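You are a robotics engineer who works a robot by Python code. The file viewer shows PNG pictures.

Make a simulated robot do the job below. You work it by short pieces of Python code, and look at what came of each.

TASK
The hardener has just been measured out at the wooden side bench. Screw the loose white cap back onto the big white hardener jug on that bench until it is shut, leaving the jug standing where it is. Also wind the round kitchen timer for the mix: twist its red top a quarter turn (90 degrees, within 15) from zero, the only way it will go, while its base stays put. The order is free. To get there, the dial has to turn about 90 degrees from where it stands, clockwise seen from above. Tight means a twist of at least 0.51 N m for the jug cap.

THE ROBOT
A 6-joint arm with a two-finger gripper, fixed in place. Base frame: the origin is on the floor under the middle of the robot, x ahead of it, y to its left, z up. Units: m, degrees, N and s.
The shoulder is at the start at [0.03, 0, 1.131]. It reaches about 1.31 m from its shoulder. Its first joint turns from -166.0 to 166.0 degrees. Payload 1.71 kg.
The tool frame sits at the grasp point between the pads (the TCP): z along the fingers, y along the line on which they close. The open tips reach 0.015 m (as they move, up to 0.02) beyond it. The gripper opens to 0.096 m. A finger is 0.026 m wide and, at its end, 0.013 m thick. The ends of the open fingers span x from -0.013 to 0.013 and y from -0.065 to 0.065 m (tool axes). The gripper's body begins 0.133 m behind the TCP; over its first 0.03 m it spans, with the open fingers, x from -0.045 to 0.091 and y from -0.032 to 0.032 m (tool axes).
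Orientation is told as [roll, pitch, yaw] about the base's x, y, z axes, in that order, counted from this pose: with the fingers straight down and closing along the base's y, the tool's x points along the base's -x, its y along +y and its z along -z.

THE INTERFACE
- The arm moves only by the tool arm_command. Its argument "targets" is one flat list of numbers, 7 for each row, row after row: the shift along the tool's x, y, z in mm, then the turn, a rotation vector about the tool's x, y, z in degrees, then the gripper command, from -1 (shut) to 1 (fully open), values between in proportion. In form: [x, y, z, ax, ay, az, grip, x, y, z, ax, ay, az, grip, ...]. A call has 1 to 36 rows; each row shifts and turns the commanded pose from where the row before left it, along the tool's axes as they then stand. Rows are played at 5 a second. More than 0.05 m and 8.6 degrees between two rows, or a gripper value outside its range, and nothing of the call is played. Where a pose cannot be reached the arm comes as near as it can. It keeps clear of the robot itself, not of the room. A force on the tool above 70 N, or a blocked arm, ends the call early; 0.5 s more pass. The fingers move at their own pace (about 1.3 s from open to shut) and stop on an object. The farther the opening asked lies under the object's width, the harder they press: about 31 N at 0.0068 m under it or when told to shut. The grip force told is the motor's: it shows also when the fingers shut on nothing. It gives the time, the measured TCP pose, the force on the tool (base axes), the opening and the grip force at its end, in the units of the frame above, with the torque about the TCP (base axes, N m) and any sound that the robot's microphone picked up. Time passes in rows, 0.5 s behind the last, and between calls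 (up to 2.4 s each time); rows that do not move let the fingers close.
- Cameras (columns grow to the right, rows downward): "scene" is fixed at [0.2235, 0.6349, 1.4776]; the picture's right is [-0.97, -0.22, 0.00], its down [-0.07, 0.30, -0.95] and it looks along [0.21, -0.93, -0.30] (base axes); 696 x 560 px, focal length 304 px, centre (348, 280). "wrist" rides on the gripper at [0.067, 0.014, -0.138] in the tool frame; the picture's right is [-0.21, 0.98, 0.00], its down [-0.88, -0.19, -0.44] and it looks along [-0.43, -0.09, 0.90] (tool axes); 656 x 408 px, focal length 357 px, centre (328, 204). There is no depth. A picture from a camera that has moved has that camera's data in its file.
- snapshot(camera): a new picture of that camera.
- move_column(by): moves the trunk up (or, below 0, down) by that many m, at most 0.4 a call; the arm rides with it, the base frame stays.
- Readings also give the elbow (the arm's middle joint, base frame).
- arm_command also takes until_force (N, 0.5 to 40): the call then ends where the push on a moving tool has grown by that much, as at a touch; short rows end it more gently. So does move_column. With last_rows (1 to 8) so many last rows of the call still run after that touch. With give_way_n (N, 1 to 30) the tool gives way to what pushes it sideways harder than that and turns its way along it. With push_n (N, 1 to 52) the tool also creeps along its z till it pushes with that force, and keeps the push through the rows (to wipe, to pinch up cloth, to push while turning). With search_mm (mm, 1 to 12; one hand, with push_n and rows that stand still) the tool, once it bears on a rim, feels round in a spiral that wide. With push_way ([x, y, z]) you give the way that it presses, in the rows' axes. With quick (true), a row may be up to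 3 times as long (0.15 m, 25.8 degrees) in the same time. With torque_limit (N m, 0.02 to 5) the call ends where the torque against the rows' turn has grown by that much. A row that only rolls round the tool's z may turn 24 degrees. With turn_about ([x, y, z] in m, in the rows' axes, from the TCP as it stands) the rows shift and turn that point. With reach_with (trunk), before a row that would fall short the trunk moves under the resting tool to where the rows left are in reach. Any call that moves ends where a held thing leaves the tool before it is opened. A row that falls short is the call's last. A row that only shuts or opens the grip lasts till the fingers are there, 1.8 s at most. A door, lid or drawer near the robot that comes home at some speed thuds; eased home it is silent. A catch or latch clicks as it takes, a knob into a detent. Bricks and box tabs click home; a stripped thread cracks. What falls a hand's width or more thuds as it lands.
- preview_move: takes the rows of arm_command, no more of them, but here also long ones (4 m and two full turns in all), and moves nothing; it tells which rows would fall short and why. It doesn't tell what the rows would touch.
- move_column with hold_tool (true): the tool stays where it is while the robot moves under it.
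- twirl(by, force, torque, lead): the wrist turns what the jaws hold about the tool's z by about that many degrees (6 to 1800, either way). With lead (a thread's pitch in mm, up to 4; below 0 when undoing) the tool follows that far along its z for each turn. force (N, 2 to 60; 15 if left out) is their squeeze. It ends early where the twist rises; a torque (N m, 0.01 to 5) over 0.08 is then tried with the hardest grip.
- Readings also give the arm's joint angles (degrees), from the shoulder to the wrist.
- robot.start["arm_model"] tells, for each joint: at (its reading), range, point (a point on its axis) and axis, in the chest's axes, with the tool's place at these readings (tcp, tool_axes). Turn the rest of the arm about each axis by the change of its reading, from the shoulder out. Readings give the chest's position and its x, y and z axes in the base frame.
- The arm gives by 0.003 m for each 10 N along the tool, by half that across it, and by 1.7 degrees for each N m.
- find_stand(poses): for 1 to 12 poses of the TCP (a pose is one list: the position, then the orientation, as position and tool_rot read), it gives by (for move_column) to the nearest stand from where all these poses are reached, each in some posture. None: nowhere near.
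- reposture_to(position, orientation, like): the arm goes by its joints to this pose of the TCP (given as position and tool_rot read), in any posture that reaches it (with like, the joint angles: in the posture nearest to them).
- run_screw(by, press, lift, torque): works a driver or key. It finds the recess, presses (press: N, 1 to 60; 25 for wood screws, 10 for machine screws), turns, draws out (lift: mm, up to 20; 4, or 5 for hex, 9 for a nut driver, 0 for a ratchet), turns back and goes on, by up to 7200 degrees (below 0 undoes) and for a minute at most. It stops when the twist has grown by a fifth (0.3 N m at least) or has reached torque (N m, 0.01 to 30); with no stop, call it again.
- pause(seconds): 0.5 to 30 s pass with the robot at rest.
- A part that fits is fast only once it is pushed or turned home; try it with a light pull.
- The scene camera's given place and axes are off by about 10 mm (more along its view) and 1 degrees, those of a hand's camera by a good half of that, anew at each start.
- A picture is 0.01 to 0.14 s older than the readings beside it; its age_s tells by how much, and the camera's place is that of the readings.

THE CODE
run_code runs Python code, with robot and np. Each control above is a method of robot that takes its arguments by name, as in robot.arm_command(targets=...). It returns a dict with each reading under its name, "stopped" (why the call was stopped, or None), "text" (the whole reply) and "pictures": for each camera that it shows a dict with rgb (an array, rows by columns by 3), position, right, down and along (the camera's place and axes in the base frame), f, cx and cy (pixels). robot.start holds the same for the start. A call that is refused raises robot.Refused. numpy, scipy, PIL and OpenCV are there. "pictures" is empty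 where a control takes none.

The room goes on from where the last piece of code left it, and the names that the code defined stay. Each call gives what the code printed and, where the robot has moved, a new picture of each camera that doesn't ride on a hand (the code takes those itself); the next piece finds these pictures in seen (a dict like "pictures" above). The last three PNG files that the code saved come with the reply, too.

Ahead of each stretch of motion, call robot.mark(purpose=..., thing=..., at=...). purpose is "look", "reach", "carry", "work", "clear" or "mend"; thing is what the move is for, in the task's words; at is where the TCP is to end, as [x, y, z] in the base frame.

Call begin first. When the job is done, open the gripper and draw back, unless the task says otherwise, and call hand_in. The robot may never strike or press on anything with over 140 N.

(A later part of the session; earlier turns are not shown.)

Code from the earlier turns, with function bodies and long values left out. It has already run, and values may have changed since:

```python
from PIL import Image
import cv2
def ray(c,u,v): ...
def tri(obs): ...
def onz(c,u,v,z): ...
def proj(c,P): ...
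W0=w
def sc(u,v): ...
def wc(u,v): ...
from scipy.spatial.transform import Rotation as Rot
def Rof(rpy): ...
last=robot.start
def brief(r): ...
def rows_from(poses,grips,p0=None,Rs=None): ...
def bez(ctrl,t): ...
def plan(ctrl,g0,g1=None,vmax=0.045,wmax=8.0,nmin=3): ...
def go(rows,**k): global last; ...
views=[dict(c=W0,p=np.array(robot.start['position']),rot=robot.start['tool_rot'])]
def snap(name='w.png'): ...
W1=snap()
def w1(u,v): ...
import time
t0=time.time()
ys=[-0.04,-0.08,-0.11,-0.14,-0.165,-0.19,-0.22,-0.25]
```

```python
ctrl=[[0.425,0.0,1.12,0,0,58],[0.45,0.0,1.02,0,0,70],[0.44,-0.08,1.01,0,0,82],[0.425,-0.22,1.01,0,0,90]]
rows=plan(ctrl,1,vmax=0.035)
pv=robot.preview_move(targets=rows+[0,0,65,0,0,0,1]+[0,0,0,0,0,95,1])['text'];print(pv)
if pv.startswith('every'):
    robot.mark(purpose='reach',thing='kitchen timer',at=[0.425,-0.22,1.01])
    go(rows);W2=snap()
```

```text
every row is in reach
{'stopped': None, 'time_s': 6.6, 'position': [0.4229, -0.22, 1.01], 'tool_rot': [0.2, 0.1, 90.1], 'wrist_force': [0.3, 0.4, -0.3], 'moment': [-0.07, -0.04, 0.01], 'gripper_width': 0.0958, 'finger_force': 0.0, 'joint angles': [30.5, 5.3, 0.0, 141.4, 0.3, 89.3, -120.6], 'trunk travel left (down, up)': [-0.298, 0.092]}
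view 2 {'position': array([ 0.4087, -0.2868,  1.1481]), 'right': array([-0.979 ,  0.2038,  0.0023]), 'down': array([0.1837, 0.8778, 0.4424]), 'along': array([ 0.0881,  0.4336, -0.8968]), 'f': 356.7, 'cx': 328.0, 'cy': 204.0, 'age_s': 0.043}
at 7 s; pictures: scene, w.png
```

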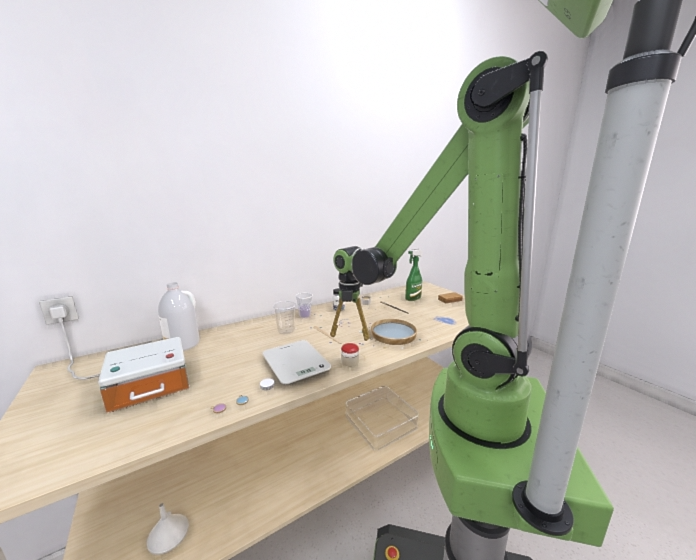

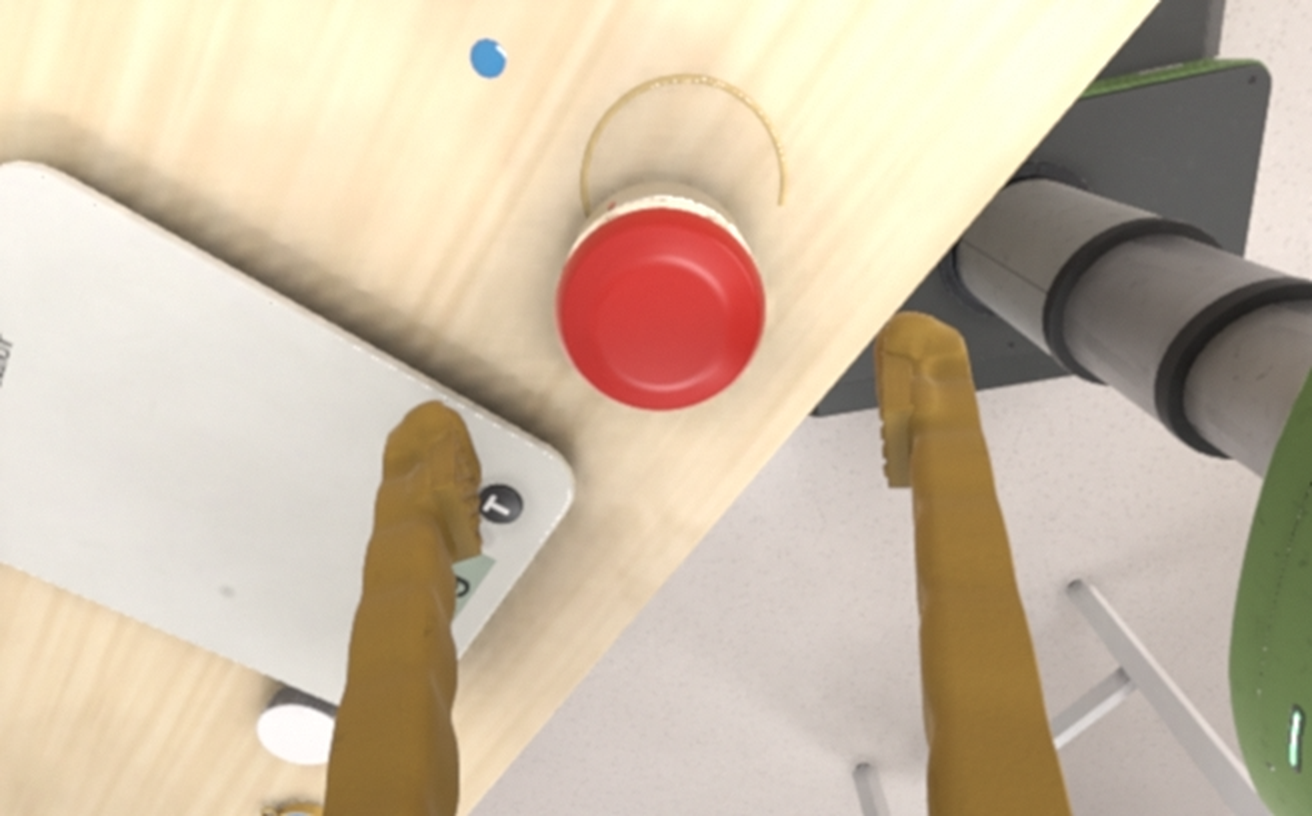

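```python
from scipy.optimize import least_squares
from scipy import ndimage as ndi
def crop(c,box,k,name):
    im=Image.fromarray(c['rgb']).crop(box);im.resize((im.width*k,im.height*k),Image.BICUBIC).save(name)
def avgsnap(cam,n=6):
    cs=[robot.snapshot(camera=cam)['pictures'][cam] for _ in range(n)]
    c=dict(cs[-1]);c['rgb']=np.clip(np.mean([x['rgb'].astype(float) for x in cs],0)+0.5,0,255).astype(np.uint8);return c
def redcontour(c,u,v):
    a=c['rgb'].astype(np.float32);k=4
    f=cv2.resize(a[...,0]-a[...,1],None,fx=k,fy=k,interpolation=cv2.INTER_CUBIC)
    m=ndi.binary_fill_holes(f>80);l,n=ndi.label(m);m=(l==l[int(v*k),int(u*k)]).astype(np.uint8)
    ct=max(cv2.findContours(m,cv2.RETR_EXTERNAL,cv2.CHAIN_APPROX_NONE)[0],key=len)[:,0,:]
    return (ct+0.5)/k
def bluec(c,u,v,r=14):
    a=c['rgb'].astype(float);f=a[...,2]-a[...,0]
    l,n=ndi.label(f>25);m=l==l[int(v),int(u)]
    m=cv2.fillConvexPoly(np.zeros(m.shape,np.uint8),cv2.convexHull(np.argwhere(m)[:,::-1].astype(np.int32)),1)
    y,x=ndi.center_of_mass(m);return x+.5,y+.5
print(bluec(W0,42,159.5),bluec(W1,196.5,47.5),bluec(W2,244,29))
print(bluec(W0,42.5,199),bluec(W1,133.5,73))
for c,uv in ((W0,(49,132)),(W1,(276,72)),(W2,(330,155))): print(cv2.fitEllipse(redcontour(c,*uv).astype(np.float32)))
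crop(W2,(265,75,395,215),8,'a.png');crop(W2,(170,140,510,300),4,'b.png')
```

```text
(np.float64(41.84615384615385), np.float64(159.6153846153846)) (np.float64(196.71212121212122), np.float64(47.67171717171717)) (np.float64(243.97407407407408), np.float64(29.533333333333335))
(np.float64(42.5), np.float64(199.0)) (np.float64(133.87662337662337), np.float64(73.21428571428571))
((49.004722595214844, 133.4325714111328), (37.551841735839844, 51.4752197265625), 125.59186553955078)
((276.1591491699219, 72.55245971679688), (66.78545379638672, 73.27178192138672), 155.59194946289062)
((330.5441589355469, 154.67137145996094), (100.8413314819336, 103.3299560546875), 88.04917907714844)
at 7 s; pictures: a.png, b.png
```

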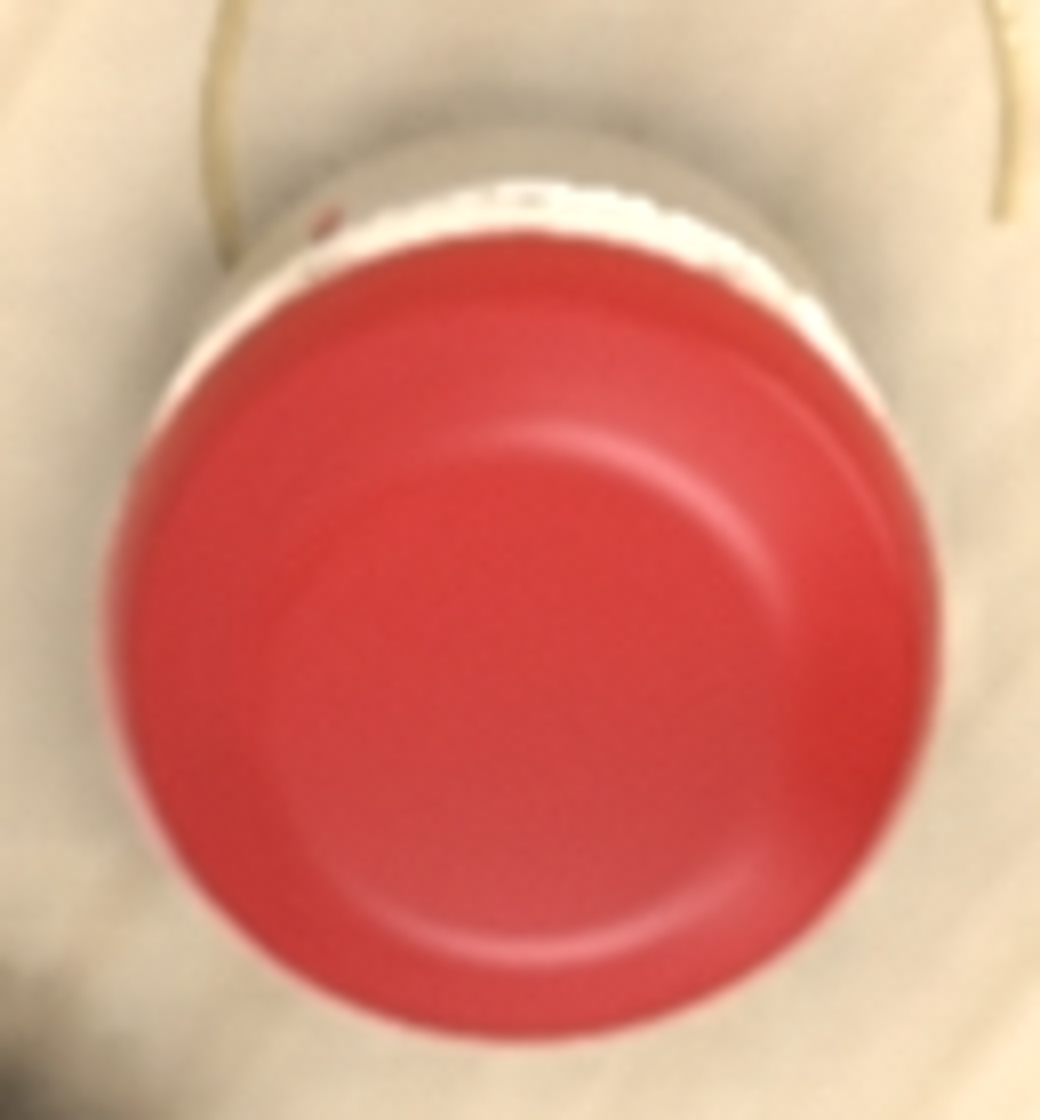

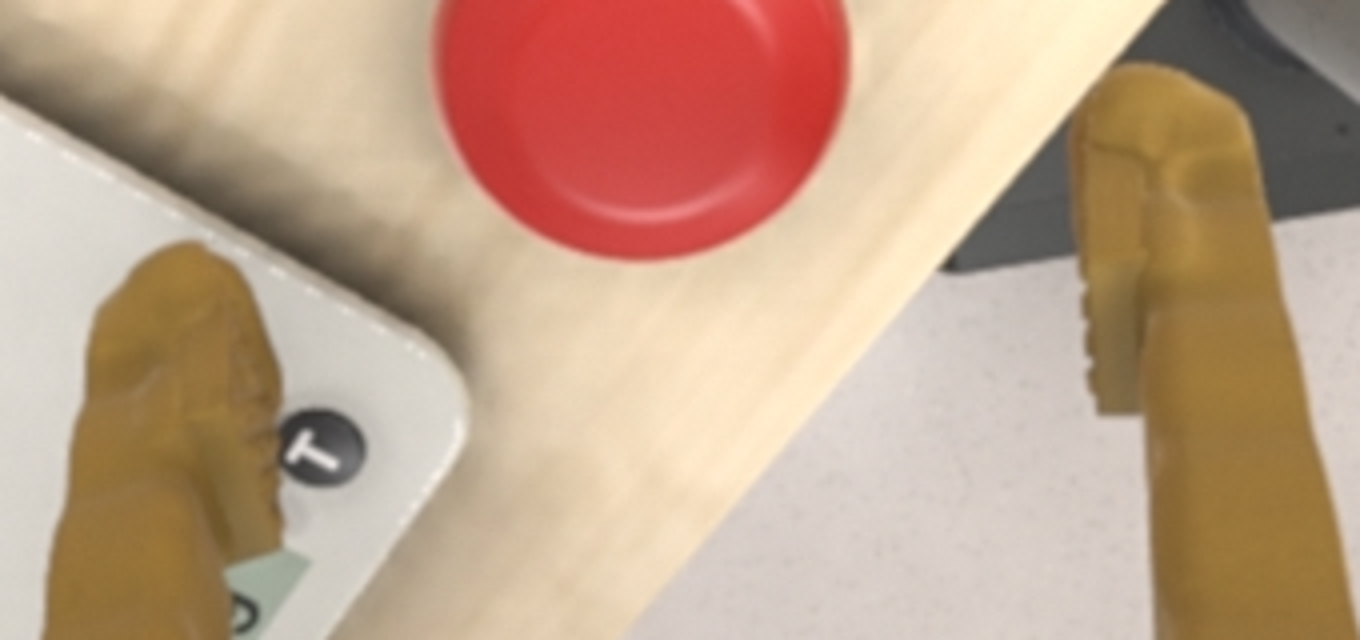

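```python
def corr(c,h):
    B=np.array([c['right'],c['down'],c['along']]).T
    Bn=B@Rot.from_rotvec(h[3:6]).as_matrix()
    d=dict(c);d.update(position=c['position']+B@h[:3],right=Bn[:,0],down=Bn[:,1],along=Bn[:,2]);return d
feats={'dot1':[(0,41.85,159.6),(1,196.7,47.67),(2,244.2,29.3)],
'dot2':[(0,42.5,199),(1,133.9,73.2)],
'btn':[(0,135,168),(1,291.5,173.3),(2,250.5,252)],
'spot':[(0,178.5,234),(1,243,254.6),(2,113.5,295.7)],
'blue':[(0,284.5,235.7),(1,324,332.7)],'pink':[(0,313.6,252),(1,327.5,361.7)],
'ringend':[(0,49.8,97.3),(1,299.5,21),(2,390.1,102.4)],
'estop':[(0,231,1.5),(1,397.7,21)]}
circs={'timer':([(0,redcontour(W0,49,132)),(1,redcontour(W1,276,72)),(2,redcontour(W2,330,155))],[0.425,-0.22,0.948,0.03])}
def onzs(c,uv,z):
    d=c['along']+np.outer((uv[:,0]-c['cx'])/c['f'],c['right'])+np.outer((uv[:,1]-c['cy'])/c['f'],c['down'])
    t=(z-c['position'][2])/d[:,2];return c['position']+d*t[:,None],t
def BA(extra=None):
    fn=list(feats);cn=list(circs)
    x0=np.concatenate([np.zeros(6)]+[tri([(views[i]['c'],u,v) for i,u,v in feats[n]])[0] for n in fn]+[circs[n][1] for n in cn])
    def res(x):
        cs=[corr(v['c'],x[:6]) for v in views];r=[x[:3]/0.004,x[3:6]/0.008]
        for k,n in enumerate(fn):
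            for i,u,v in feats[n]: r.append((proj(cs[i],x[6+3*k:9+3*k])-[u,v])/0.5)
        o=6+3*len(fn)
        for k,n in enumerate(cn):
            q=x[o+4*k:o+4*k+4]
            for i,ct in circs[n][0]:
                ct=ct[np.linspace(0,len(ct)-1,24).astype(int)]
                P,t=onzs(cs[i],ct,q[2]);r.append((np.linalg.norm(P[:,:2]-q[:2],axis=1)-q[3])*357/t/2.0)
        if extra: r.append(extra(x[:6]))
        return np.concatenate(r)
    s=least_squares(res,x0,loss='soft_l1',x_scale=0.01)
    cov=np.linalg.inv(s.jac.T@s.jac);sd=np.sqrt(np.diag(cov))
    print('h',s.x[:6],'sd',sd[:6],'rms',np.sqrt(np.mean(s.fun**2)))
    out={}
    for k,n in enumerate(fn): out[n]=s.x[6+3*k:9+3*k];print(n,out[n],sd[6+3*k:9+3*k])
    o=6+3*len(fn)
    for k,n in enumerate(cn): out[n]=s.x[o+4*k:o+4*k+4];print(n,out[n],sd[o+4*k:o+4*k+4])
    return s.x[:6],out
H,pts=BA()
def toolcam(h,i=0):
    v=views[i];c=corr(v['c'],h);R=Rof(v['rot']);d=dict(c)
    d.update(position=R.T@(c['position']-v['p']),right=R.T@c['right'],down=R.T@c['down'],along=R.T@c['along']);return d
for h in (np.zeros(6),H):
  T=toolcam(h,2);print(T['position'])
  for uv in ((170+1097/4,140+414/4),(170+284/4,140+548/4),(170+1087/4,140+262/4),(170+238/4,140+412/4)):
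    o,d=ray(T,*uv);print(uv,o+d*(0.011-o[0])/d[0])
```

```text
h [-0.0018 -0.0065 -0.0021  0.0043 -0.0069 -0.0142] sd [0.0015 0.0027 0.0047 0.0039 0.0018 0.003 ] rms 0.38046829873295873
dot1 [ 0.4629 -0.3049  0.8992] [0.001  0.0009 0.0059]
dot2 [ 0.5259 -0.3417  0.8985] [0.0011 0.0011 0.006 ]
btn [ 0.5    -0.155   0.9167] [0.0009 0.001  0.0055]
spot [ 0.6246 -0.1343  0.9159] [0.0009 0.0009 0.0055]
blue [0.6712 0.0355 0.8991] [0.0013 0.0012 0.0059]
pink [0.7132 0.0779 0.8995] [0.0014 0.0013 0.0059]
ringend [ 0.3787 -0.2425  0.898 ] [0.0014 0.001  0.0057]
estop [ 0.2422 -0.0979  0.2407] [0.0043 0.0027 0.0113]
timer [ 0.4226 -0.2285  0.9495  0.0302] [0.0012 0.001  0.0055 0.0003]
[ 0.067   0.0148 -0.1379]
(444.25, 243.5) [ 0.011   0.0341 -0.0588]
(241.0, 277.0) [ 0.011  -0.0218 -0.0581]
(441.75, 205.5) [ 0.011   0.0392 -0.0386]
(229.5, 243.0) [ 0.011  -0.0304 -0.0379]
[ 0.074   0.0144 -0.1369]
(444.25, 243.5) [ 0.011   0.0361 -0.046 ]
(241.0, 277.0) [ 0.011  -0.0272 -0.0468]
(441.75, 205.5) [ 0.011   0.0416 -0.0226]
(229.5, 243.0) [ 0.011  -0.0373 -0.024 ]
at 7 s; pictures: none, as the robot has not moved
```

```python
def overlay(c,box,k,curves,name):
    im=Image.fromarray(c['rgb']).crop(box);a=np.array(im.resize((im.width*k,im.height*k),Image.BICUBIC))
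    for P,col in curves:
        for u,v in (proj(c,P)-box[:2])*k: cv2.circle(a,(int(u),int(v)),1,col,-1)
    Image.fromarray(a).save(name)
def ring(x,y,z,r,n=90):
    t=np.linspace(0,2*np.pi,n,endpoint=False);return np.stack([x+r*np.cos(t),y+r*np.sin(t),z+0*t],1)
tx,ty,tz,tr=pts['timer']
overlay(corr(W0,H),(15,90,105,165),12,[(ring(tx,ty,z,tr),col) for z,col in ((0.899,(0,0,0)),(0.92,(0,150,0)),(0.93,(0,0,255)),(0.94,(255,0,255)),(0.95,(0,255,255)))]+[(ring(tx,ty,0.958,0.018),(0,0,0))],'a.png')
S2=avgsnap('scene');crop(S2,(315,280,390,375),12,'b.png')
```

```text
at 7 s; pictures: a.png, b.png
```

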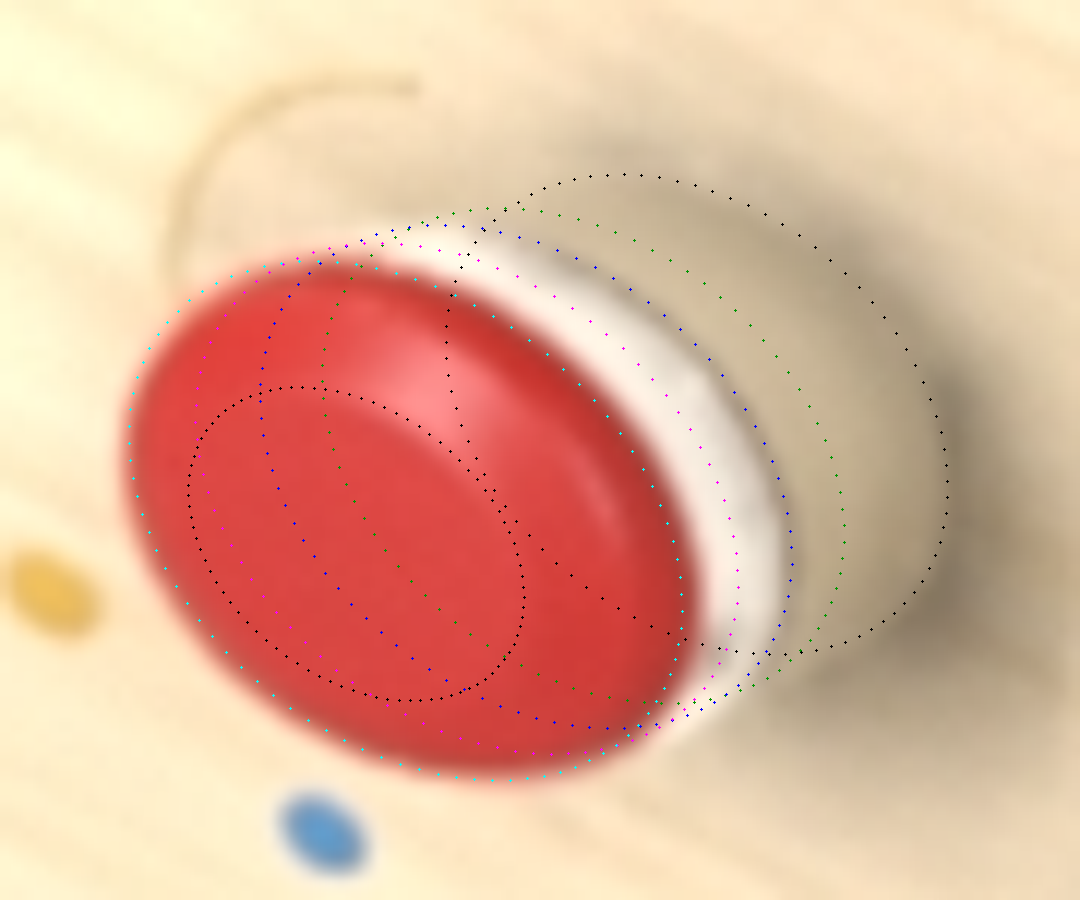

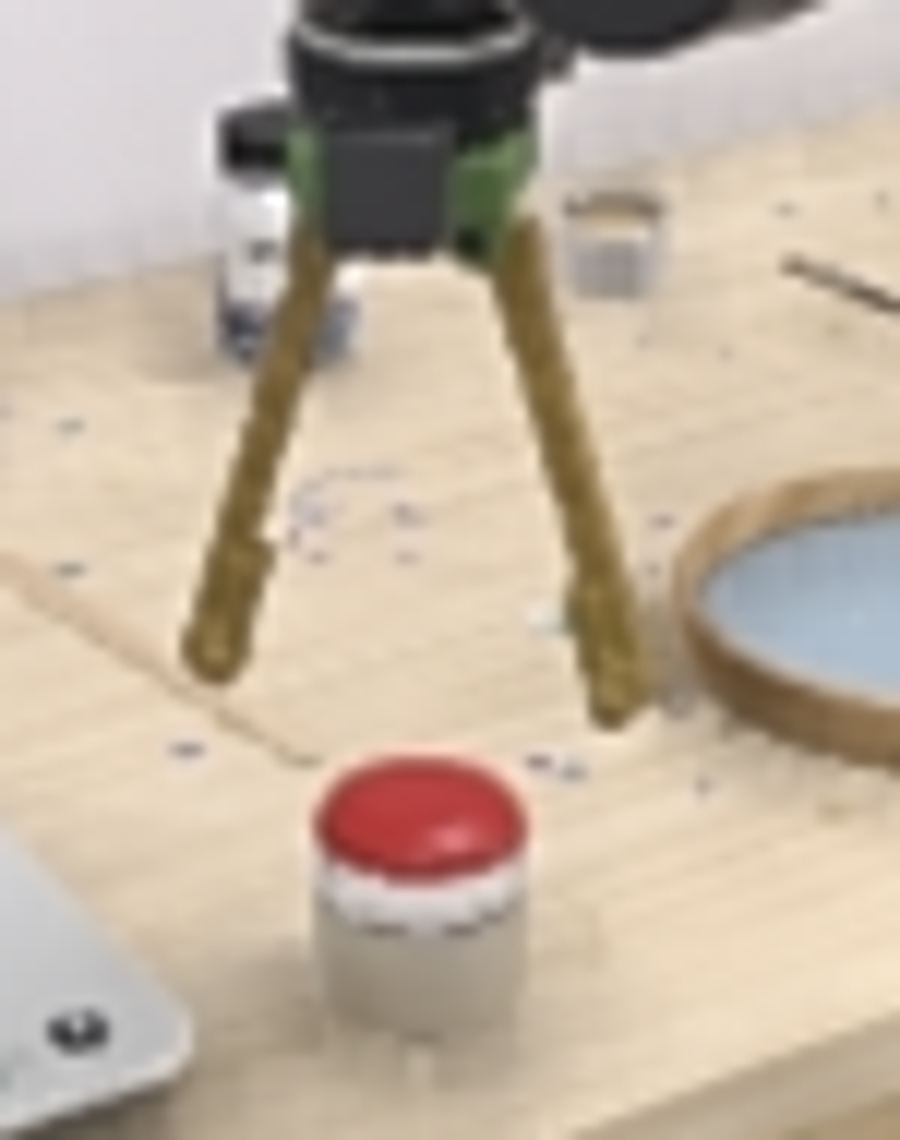

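```python
TP=[0.4228,-0.2282,0.951]
rows=plan([[0.4228,-0.2282,0.985,0,0,112],TP+[0,0,120]],1,0.7,vmax=0.02)
robot.mark(purpose='reach',thing="kitchen timer's red top",at=TP)
go(rows);W3=snap()
circs['timer'][0].append((3,redcontour(W3,328,190)))
P,_=onzs(corr(W3,H),circs['timer'][0][-1][1],0.9495)
def fitc(P):
    A=np.c_[2*P[:,:2],np.ones(len(P))];s=np.linalg.lstsq(A,(P[:,:2]**2).sum(1),rcond=None)[0];return np.array([s[0],s[1],np.sqrt(s[2]+s[0]**2+s[1]**2)])
print(fitc(P))
crop(W3,(230,85,430,285),5,'a.png')
```

```text
{'stopped': None, 'time_s': 8.5, 'position': [0.4235, -0.2278, 0.9515], 'tool_rot': [-0.2, 0.0, 120.0], 'wrist_force': [0.8, -0.3, -1.1], 'moment': [0.0, 0.02, 0.01], 'gripper_width': 0.0803, 'finger_force': 0.1, 'joint angles': [31.4, 13.9, 0.0, 151.6, 0.6, 89.1, -151.4], 'trunk travel left (down, up)': [-0.298, 0.092]}
view 3 {'position': array([ 0.445 , -0.2919,  1.0907]), 'right': array([-0.9505, -0.3107, -0.0019]), 'down': array([-0.2792,  0.8515,  0.444 ]), 'along': array([-0.1363,  0.4225, -0.8961]), 'f': 356.7, 'cx': 328.0, 'cy': 204.0, 'age_s': 0.049}
[ 0.4236 -0.2272  0.0303]
at 8 s; pictures: scene, w.png, a.png
```

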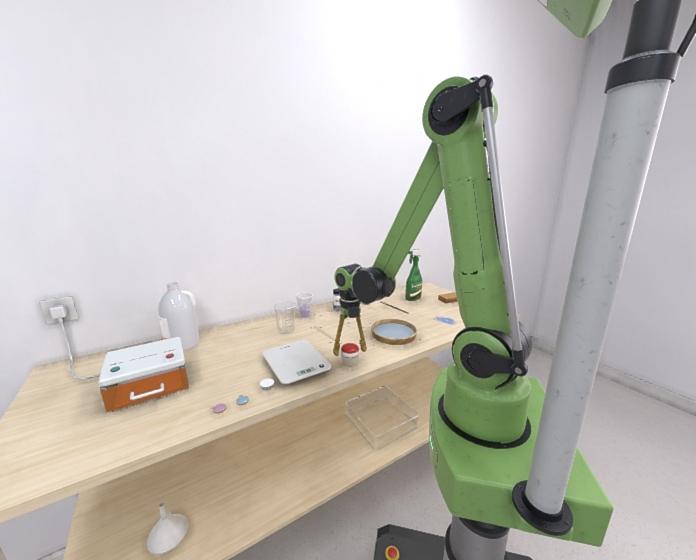

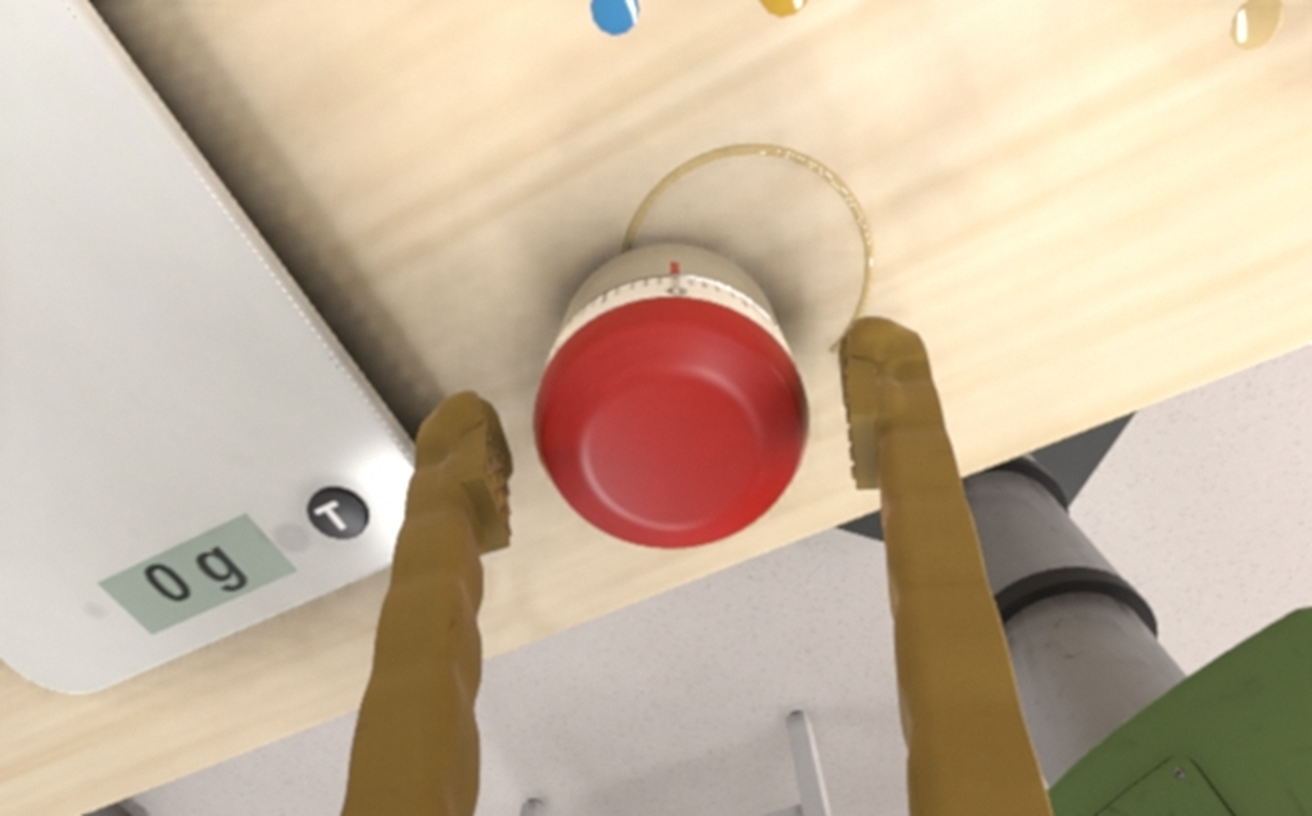

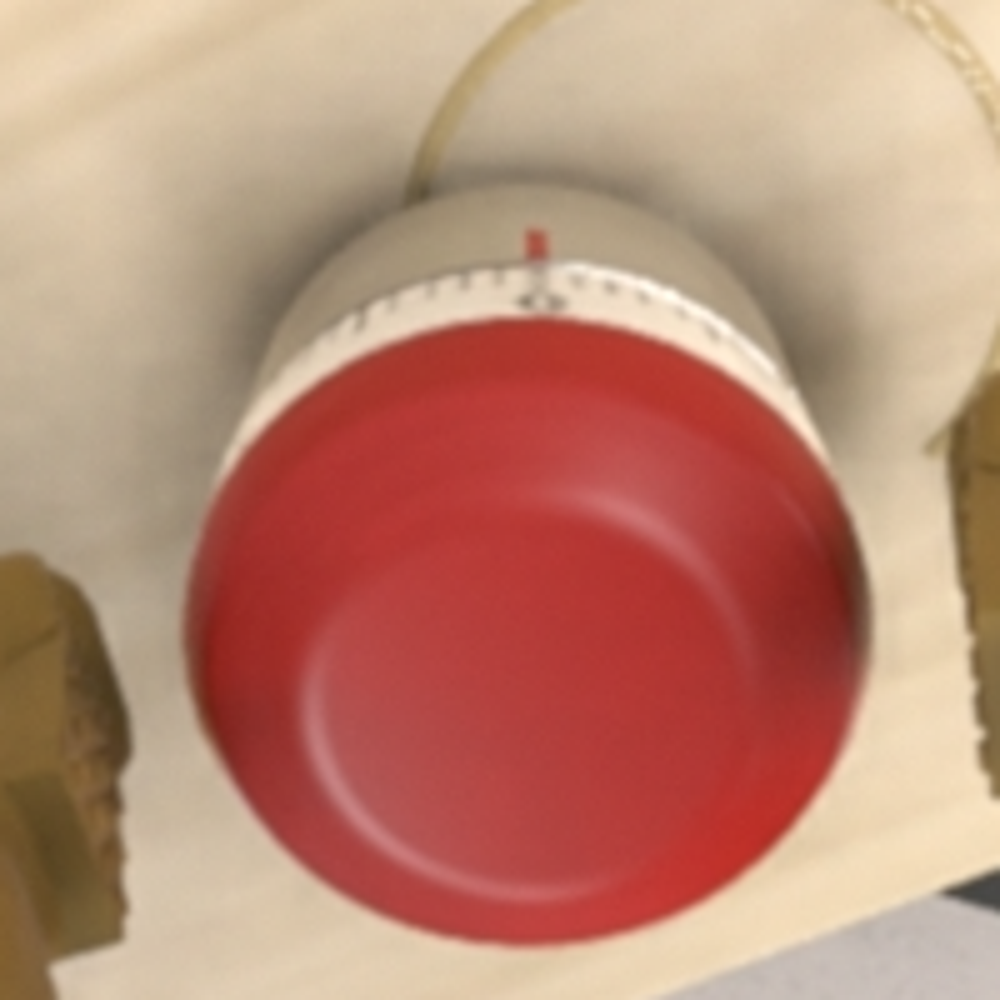

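```python
robot.mark(purpose='work',thing="kitchen timer's red top",at=TP)
go([0,0,0,0,0,0,0.0])
print(last['text'])
if 0.052<last['gripper_width']<0.064:
    rows=[0,0,0,0,0,0,0.0]*2+[0,0,0,0,0,8,0.0]*5
    go(rows,push_n=12,torque_limit=0.5);print(last['text'])
W4=snap();crop(W4,(230,85,430,285),5,'a.png')
```

```text
{'stopped': None, 'time_s': 9.4, 'position': [0.423, -0.2278, 0.9514], 'tool_rot': [-0.2, 0.0, 120.0], 'wrist_force': [-0.3, -0.1, -0.5], 'moment': [-0.06, 0.02, 0.01], 'gripper_width': 0.0624, 'finger_force': 31.1, 'joint angles': [31.4, 13.9, 0.0, 151.7, 0.5, 89.2, -151.4], 'trunk travel left (down, up)': [-0.298, 0.092]}
time_s: 9.4
position: [0.423, -0.2278, 0.9514]
tool_rot: [-0.2, 0.0, 120.0]
wrist_force: [-0.3, -0.1, -0.5]
mean force: [-0.21, -0.32, -0.07]
moment: [-0.06, 0.02, 0.01]
gripper_width: 0.0624
finger_force: 31.1
joint angles: [31.4, 13.9, 0.0, 151.7, 0.5, 89.2, -151.4]
elbow: [0.1331, -0.0647, 1.6163]
joints allow a turn about the tool's z of: [320.0, -20.0]
trunk travel left (down, up): [-0.298, 0.092]
chest position: [0.0179, -0.0001, 1.1302]
chest axes: [[0.9999, 0.0, -0.0156], [0.0, 1.0, 0.0], [0.0156, 0.0, 0.9999]]
{'stopped': None, 'time_s': 11.2, 'position': [0.423, -0.2277, 0.9514], 'tool_rot': [-0.1, 0.0, 80.3], 'wrist_force': [0.2, -0.5, 13.9], 'moment': [0.05, -0.03, 0.03], 'gripper_width': 0.0624, 'finger_force': 30.7, 'joint angles': [31.3, 14.0, 0.0, 151.7, 0.5, 89.2, -111.7], 'trunk travel left (down, up)': [-0.298, 0.092]}
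time_s: 11.2
position: [0.423, -0.2277, 0.9514]
tool_rot: [-0.1, 0.0, 80.3]
wrist_force: [0.2, -0.5, 13.9]
moment: [0.05, -0.03, 0.03]
gripper_width: 0.0624
finger_force: 30.7
joint angles: [31.3, 14.0, 0.0, 151.7, 0.5, 89.2, -111.7]
elbow: [0.1333, -0.0626, 1.6175]
joints allow a turn about the tool's z of: [280.0, -60.0]
trunk travel left (down, up): [-0.298, 0.092]
chest position: [0.0176, -0.0, 1.1302]
chest axes: [[0.9999, 0.0, -0.0152], [0.0, 1.0, -0.0001], [0.0152, 0.0001, 0.9999]]
view 4 {'position': array([ 0.398 , -0.2913,  1.089 ]), 'right': array([-0.9307,  0.3658, -0.0011]), 'down': array([0.3271, 0.8337, 0.4449]), 'along': array([ 0.1637,  0.4136, -0.8955]), 'f': 356.7, 'cx': 328.0, 'cy': 204.0, 'age_s': 0.042}
at 11 s; pictures: scene, w.png, a.png
```

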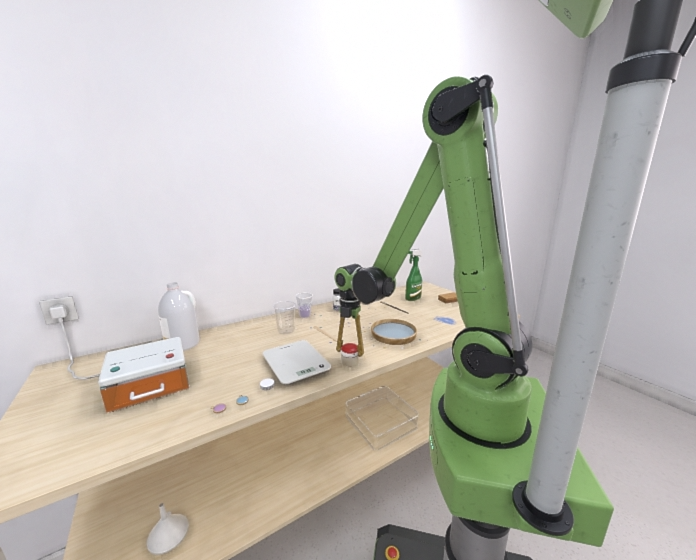

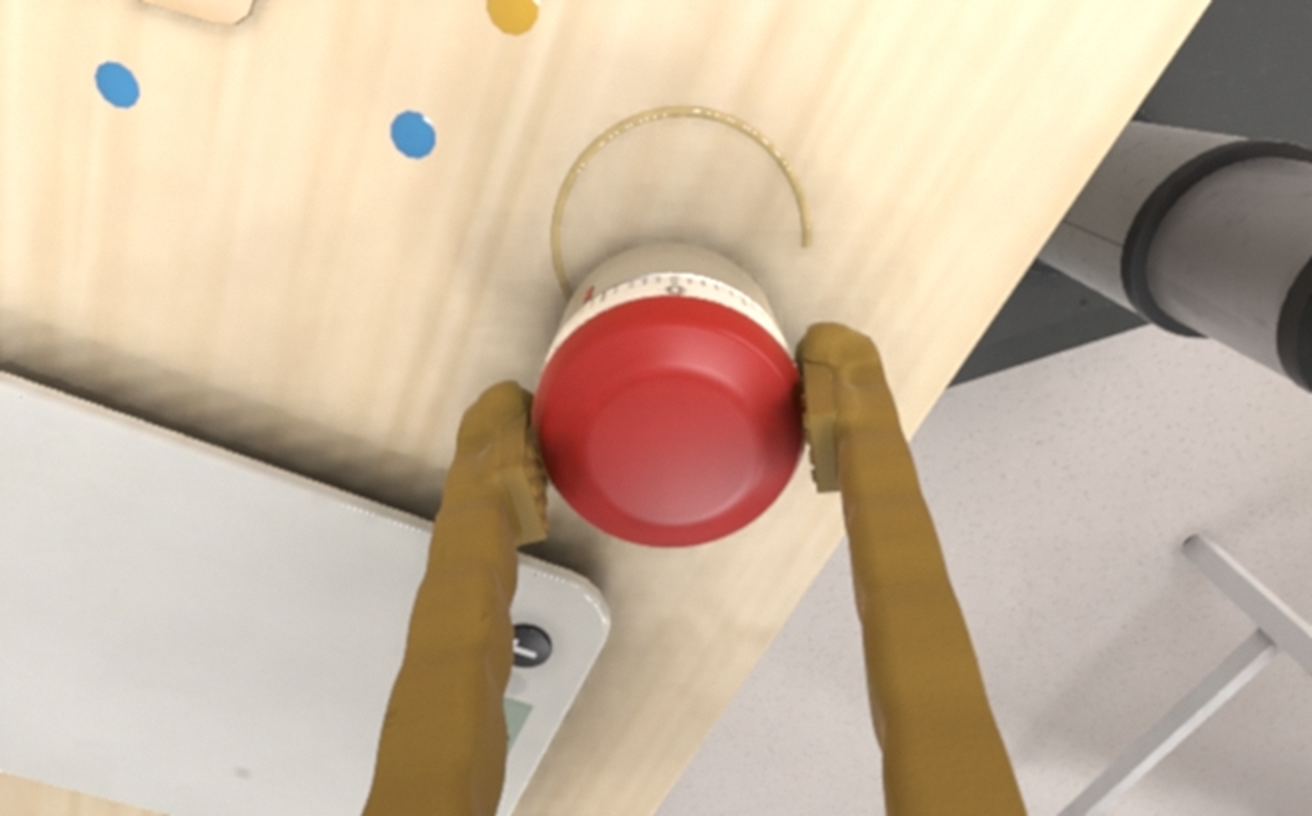

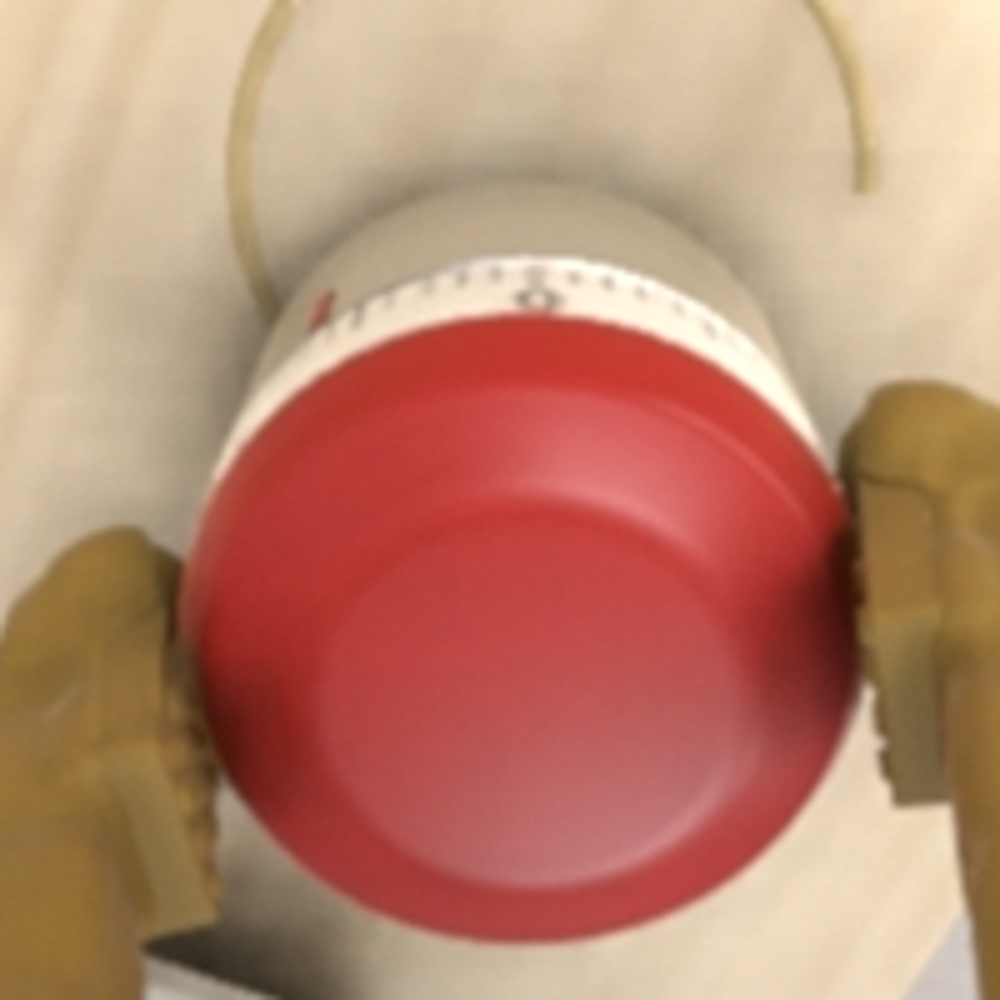

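```python
def azim(c,u,v,cx,cy,r):
    o,d=ray(c,u,v);q=o[:2]-[cx,cy];a=d[:2]@d[:2];b=q@d[:2];cc=q@q-r*r
    t=(-b-np.sqrt(max(b*b-a*cc,0)))/a;P=o+t*d
    return round(float(np.degrees(np.arctan2(P[1]-cy,P[0]-cx))),1),round(float(P[2]),4)
print('mark',azim(corr(W3,H),230+537/5,85+245/5,0.4232,-0.2275,0.03),azim(corr(W4,H),230+322/5,85+310/5,0.4232,-0.2275,0.03))
print('zero',azim(corr(W3,H),230+540/5,85+301/5,0.4232,-0.2275,0.03),azim(corr(W4,H),230+537/5,85+298/5,0.4232,-0.2275,0.03))
rows=[]
for a in (8,8,8,8,8,8,5): rows+=[0,0,0,0,0,a,0.0]
go(rows,push_n=12,torque_limit=0.5);print(last['text'])
W5=snap();crop(W5,(230,85,430,285),5,'a.png')
```

```text
mark (-71.9, 0.9224) (-68.8, 0.9153)
zero (-72.1, 0.9407) (-113.0, 0.9366)
{'stopped': None, 'time_s': 13.0, 'position': [0.423, -0.2277, 0.9514], 'tool_rot': [-0.1, 0.0, 27.3], 'wrist_force': [0.8, -0.9, 13.7], 'moment': [0.04, -0.02, 0.02], 'gripper_width': 0.0624, 'finger_force': 30.4, 'joint angles': [31.3, 14.0, 0.0, 151.7, 0.4, 89.2, -58.5], 'trunk travel left (down, up)': [-0.298, 0.092]}
time_s: 13.0
position: [0.423, -0.2277, 0.9514]
tool_rot: [-0.1, 0.0, 27.3]
wrist_force: [0.8, -0.9, 13.7]
moment: [0.04, -0.02, 0.02]
gripper_width: 0.0624
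finger_force: 30.4
joint angles: [31.3, 14.0, 0.0, 151.7, 0.4, 89.2, -58.5]
elbow: [0.1333, -0.0626, 1.6175]
joints allow a turn about the tool's z of: [230.0, -110.0]
trunk travel left (down, up): [-0.298, 0.092]
chest position: [0.0176, 0.0001, 1.1302]
chest axes: [[0.9999, 0.0, -0.0152], [0.0, 1.0, -0.0001], [0.0152, 0.0001, 0.9999]]
view 5 {'position': array([ 0.3571, -0.2449,  1.0894]), 'right': array([-0.2647,  0.9643, -0.002 ]), 'down': array([0.8632, 0.2379, 0.4452]), 'along': array([ 0.4298,  0.1162, -0.8954]), 'f': 356.7, 'cx': 328.0, 'cy': 204.0, 'age_s': 0.031}
at 13 s; pictures: scene, w.png, a.png
```

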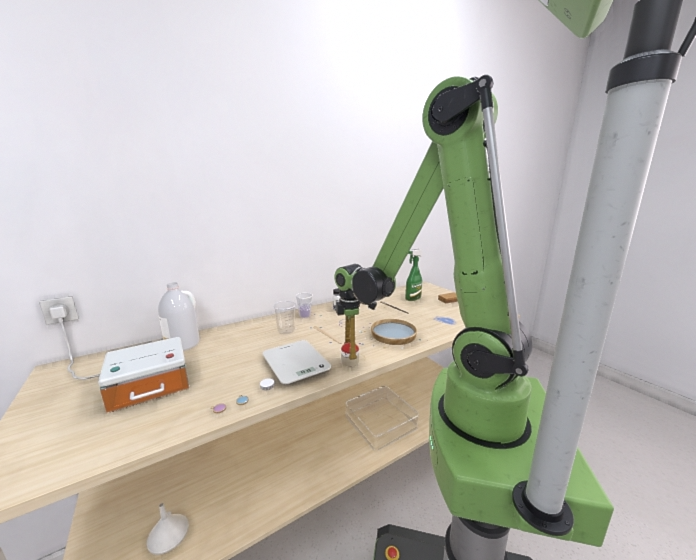

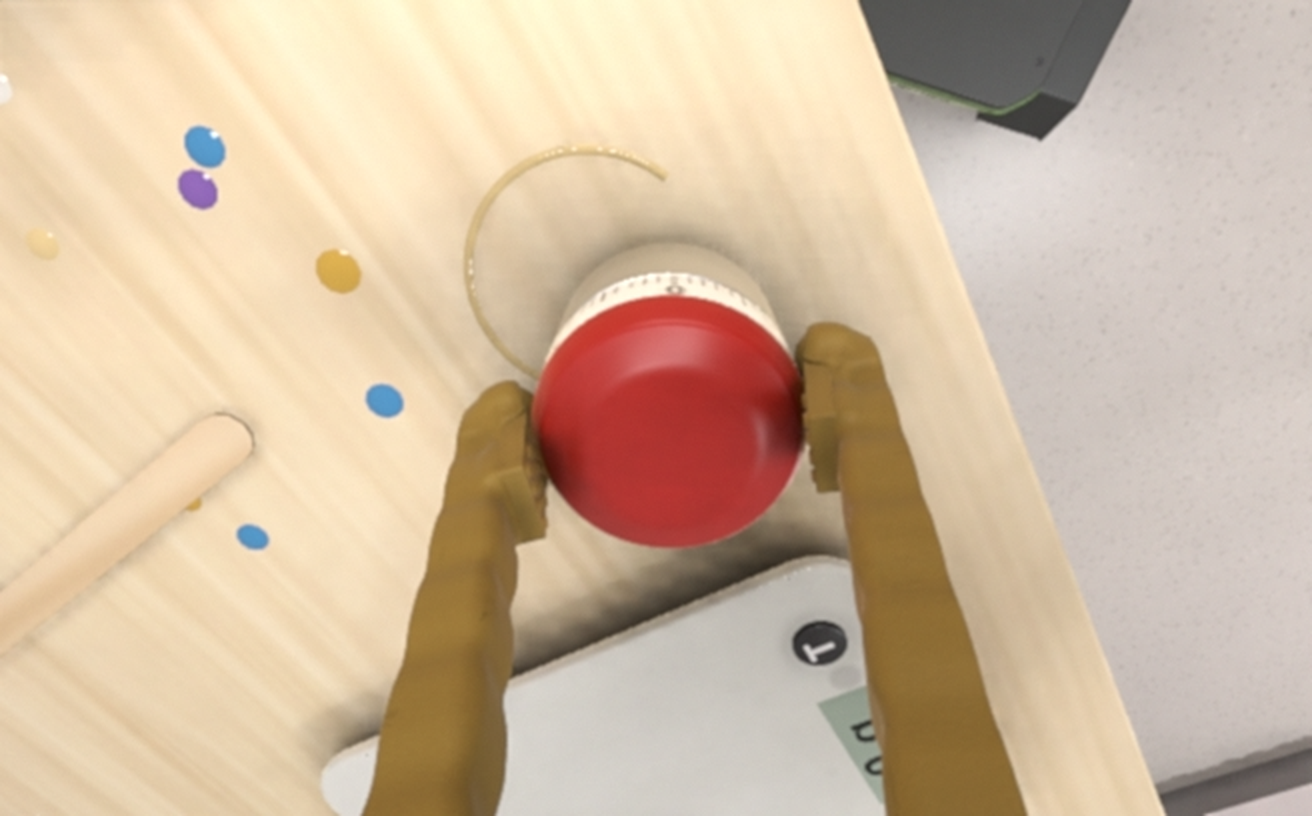

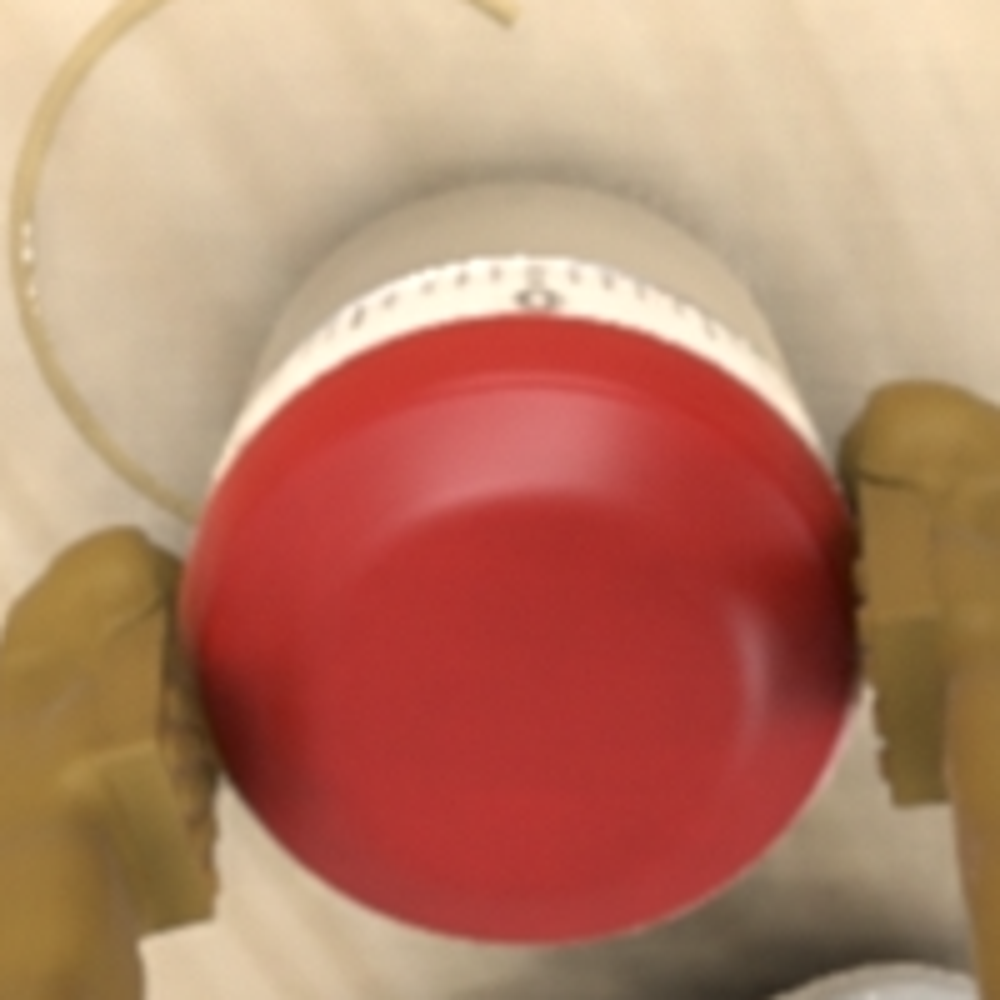

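```python
feats['dot1']+=[(4,*bluec(W4,206,67)),(5,*bluec(W5,192,200))]
feats['dot2']+=[(4,*bluec(W4,58,42)),(5,*bluec(W5,126,268))]
feats['btn']+=[(3,169,256.2),(5,410,321.7)]
feats['spot']+=[(4,121.2,386.2)]
feats['ringend']+=[(3,416,175.5),(4,403,123.4),(5,332.7,88.5)]
def contour(c,u,v,f,thr,k=4):
    f=cv2.resize(f(c['rgb'].astype(np.float32)),None,fx=k,fy=k,interpolation=cv2.INTER_CUBIC)
    l,n=ndi.label(f>thr);m=ndi.binary_fill_holes(l==l[int(v*k),int(u*k)]).astype(np.uint8)
    ct=max(cv2.findContours(m,cv2.RETR_EXTERNAL,cv2.CHAIN_APPROX_NONE)[0],key=len)[:,0,:]
    return (ct+0.5)/k
H,pts=BA();print(toolcam(H,2)['position'])
print(W1['rgb'][272:312:2,296])
ct=contour(W1,296,294,lambda a:a[...,2],215)
print(cv2.fitEllipse(ct.astype(np.float32)))
for z in (0.91,0.915,0.92): print(z,fitc(onzs(corr(W1,H),ct,z)[0]))
print('scale edge',onz(corr(W1,H),230,280,0.916),onz(corr(W1,H),305,275,0.916))
crop(W1,(260,255,350,345),10,'a.png')
```

```text
h [-0.0021 -0.0053 -0.0028  0.0028 -0.005  -0.0081] sd [0.0004 0.0026 0.0051 0.0017 0.0011 0.0016] rms 0.75680012895578
dot1 [ 0.4628 -0.3037  0.8986] [0.0004 0.0004 0.0059]
dot2 [ 0.525  -0.34    0.8987] [0.0007 0.0006 0.0059]
btn [ 0.5007 -0.1539  0.9177] [0.0005 0.0004 0.0058]
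spot [ 0.6254 -0.1337  0.9157] [0.0007 0.0006 0.0058]
blue [0.6723 0.0359 0.9011] [0.0012 0.0008 0.006 ]
pink [0.7145 0.0781 0.9017] [0.0013 0.0009 0.006 ]
ringend [ 0.3786 -0.2406  0.8984] [0.0003 0.0003 0.0059]
estop [ 0.2424 -0.0925  0.2411] [0.0023 0.0019 0.0097]
timer [ 0.4228 -0.2268  0.9504  0.0303] [0.0003 0.0003 0.0058 0.0002]
[ 0.0733  0.014  -0.1381]
[[219 216 208]
 [209 205 197]
 [101  95  87]
 [ 87  79  72]
 [ 96  89  84]
 [171 165 162]
 [247 242 240]
 [244 238 237]
 [245 239 238]
 [245 240 238]
 [245 239 238]
 [245 239 238]
 [245 240 239]
 [245 241 240]
 [245 239 238]
 [245 240 239]
 [245 240 237]
 [232 220 207]
 [218 199 171]
 [224 204 172]]
((296.5862731933594, 294.5894470214844), (22.797353744506836, 30.011064529418945), 94.85933685302734)
0.91 [ 0.6369 -0.0417  0.0197]
0.915 [ 0.6332 -0.044   0.0194]
0.92 [ 0.6296 -0.0463  0.0192]
scale edge [ 0.6692 -0.1245  0.916 ] [ 0.6001 -0.0562  0.916 ]
at 13 s; pictures: a.png
```

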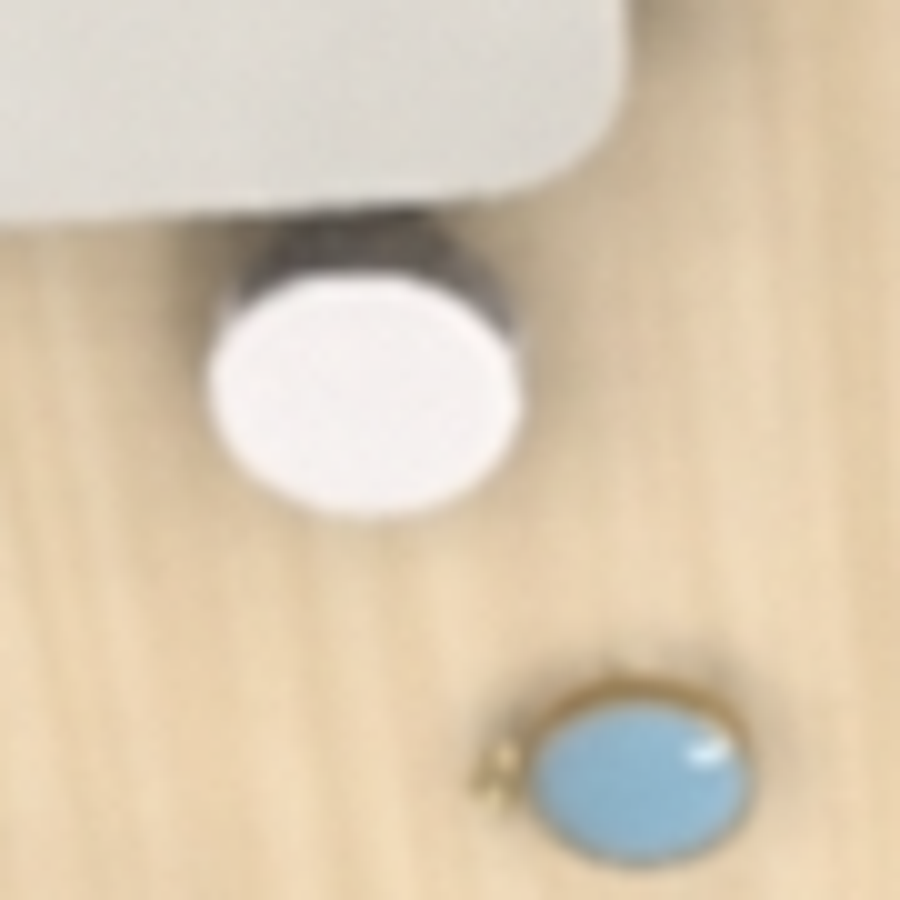

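```python
robot.mark(purpose='clear',thing="kitchen timer",at=[0.423,-0.228,0.952])
go([0,0,-3,0,0,0,0.0, 0,0,0,0,0,0,0.65])
W6=snap('w6.png');crop(W6,(230,85,430,285),4,'a.png')
print('zero',azim(corr(W6,H),230+540/5,85+301/5,0.4232,-0.2275,0.03))
```

```text
{'stopped': None, 'time_s': 13.8, 'position': [0.4243, -0.2281, 0.9501], 'tool_rot': [-0.1, 0.1, 27.3], 'wrist_force': [0.2, -0.2, -0.1], 'moment': [-0.03, 0.0, 0.0], 'gripper_width': 0.0789, 'finger_force': 0.1, 'joint angles': [31.2, 14.1, 0.0, 151.8, 0.3, 89.2, -58.4], 'trunk travel left (down, up)': [-0.298, 0.092]}
view 6 {'position': array([ 0.357 , -0.2453,  1.0893]), 'right': array([-0.2633,  0.9647,  0.    ]), 'down': array([0.8647, 0.2359, 0.4433]), 'along': array([ 0.4276,  0.1167, -0.8964]), 'f': 356.7, 'cx': 328.0, 'cy': 204.0, 'age_s': 0.05}
zero (-167.5, 0.9417)
at 14 s; pictures: scene, w6.png, a.png
```

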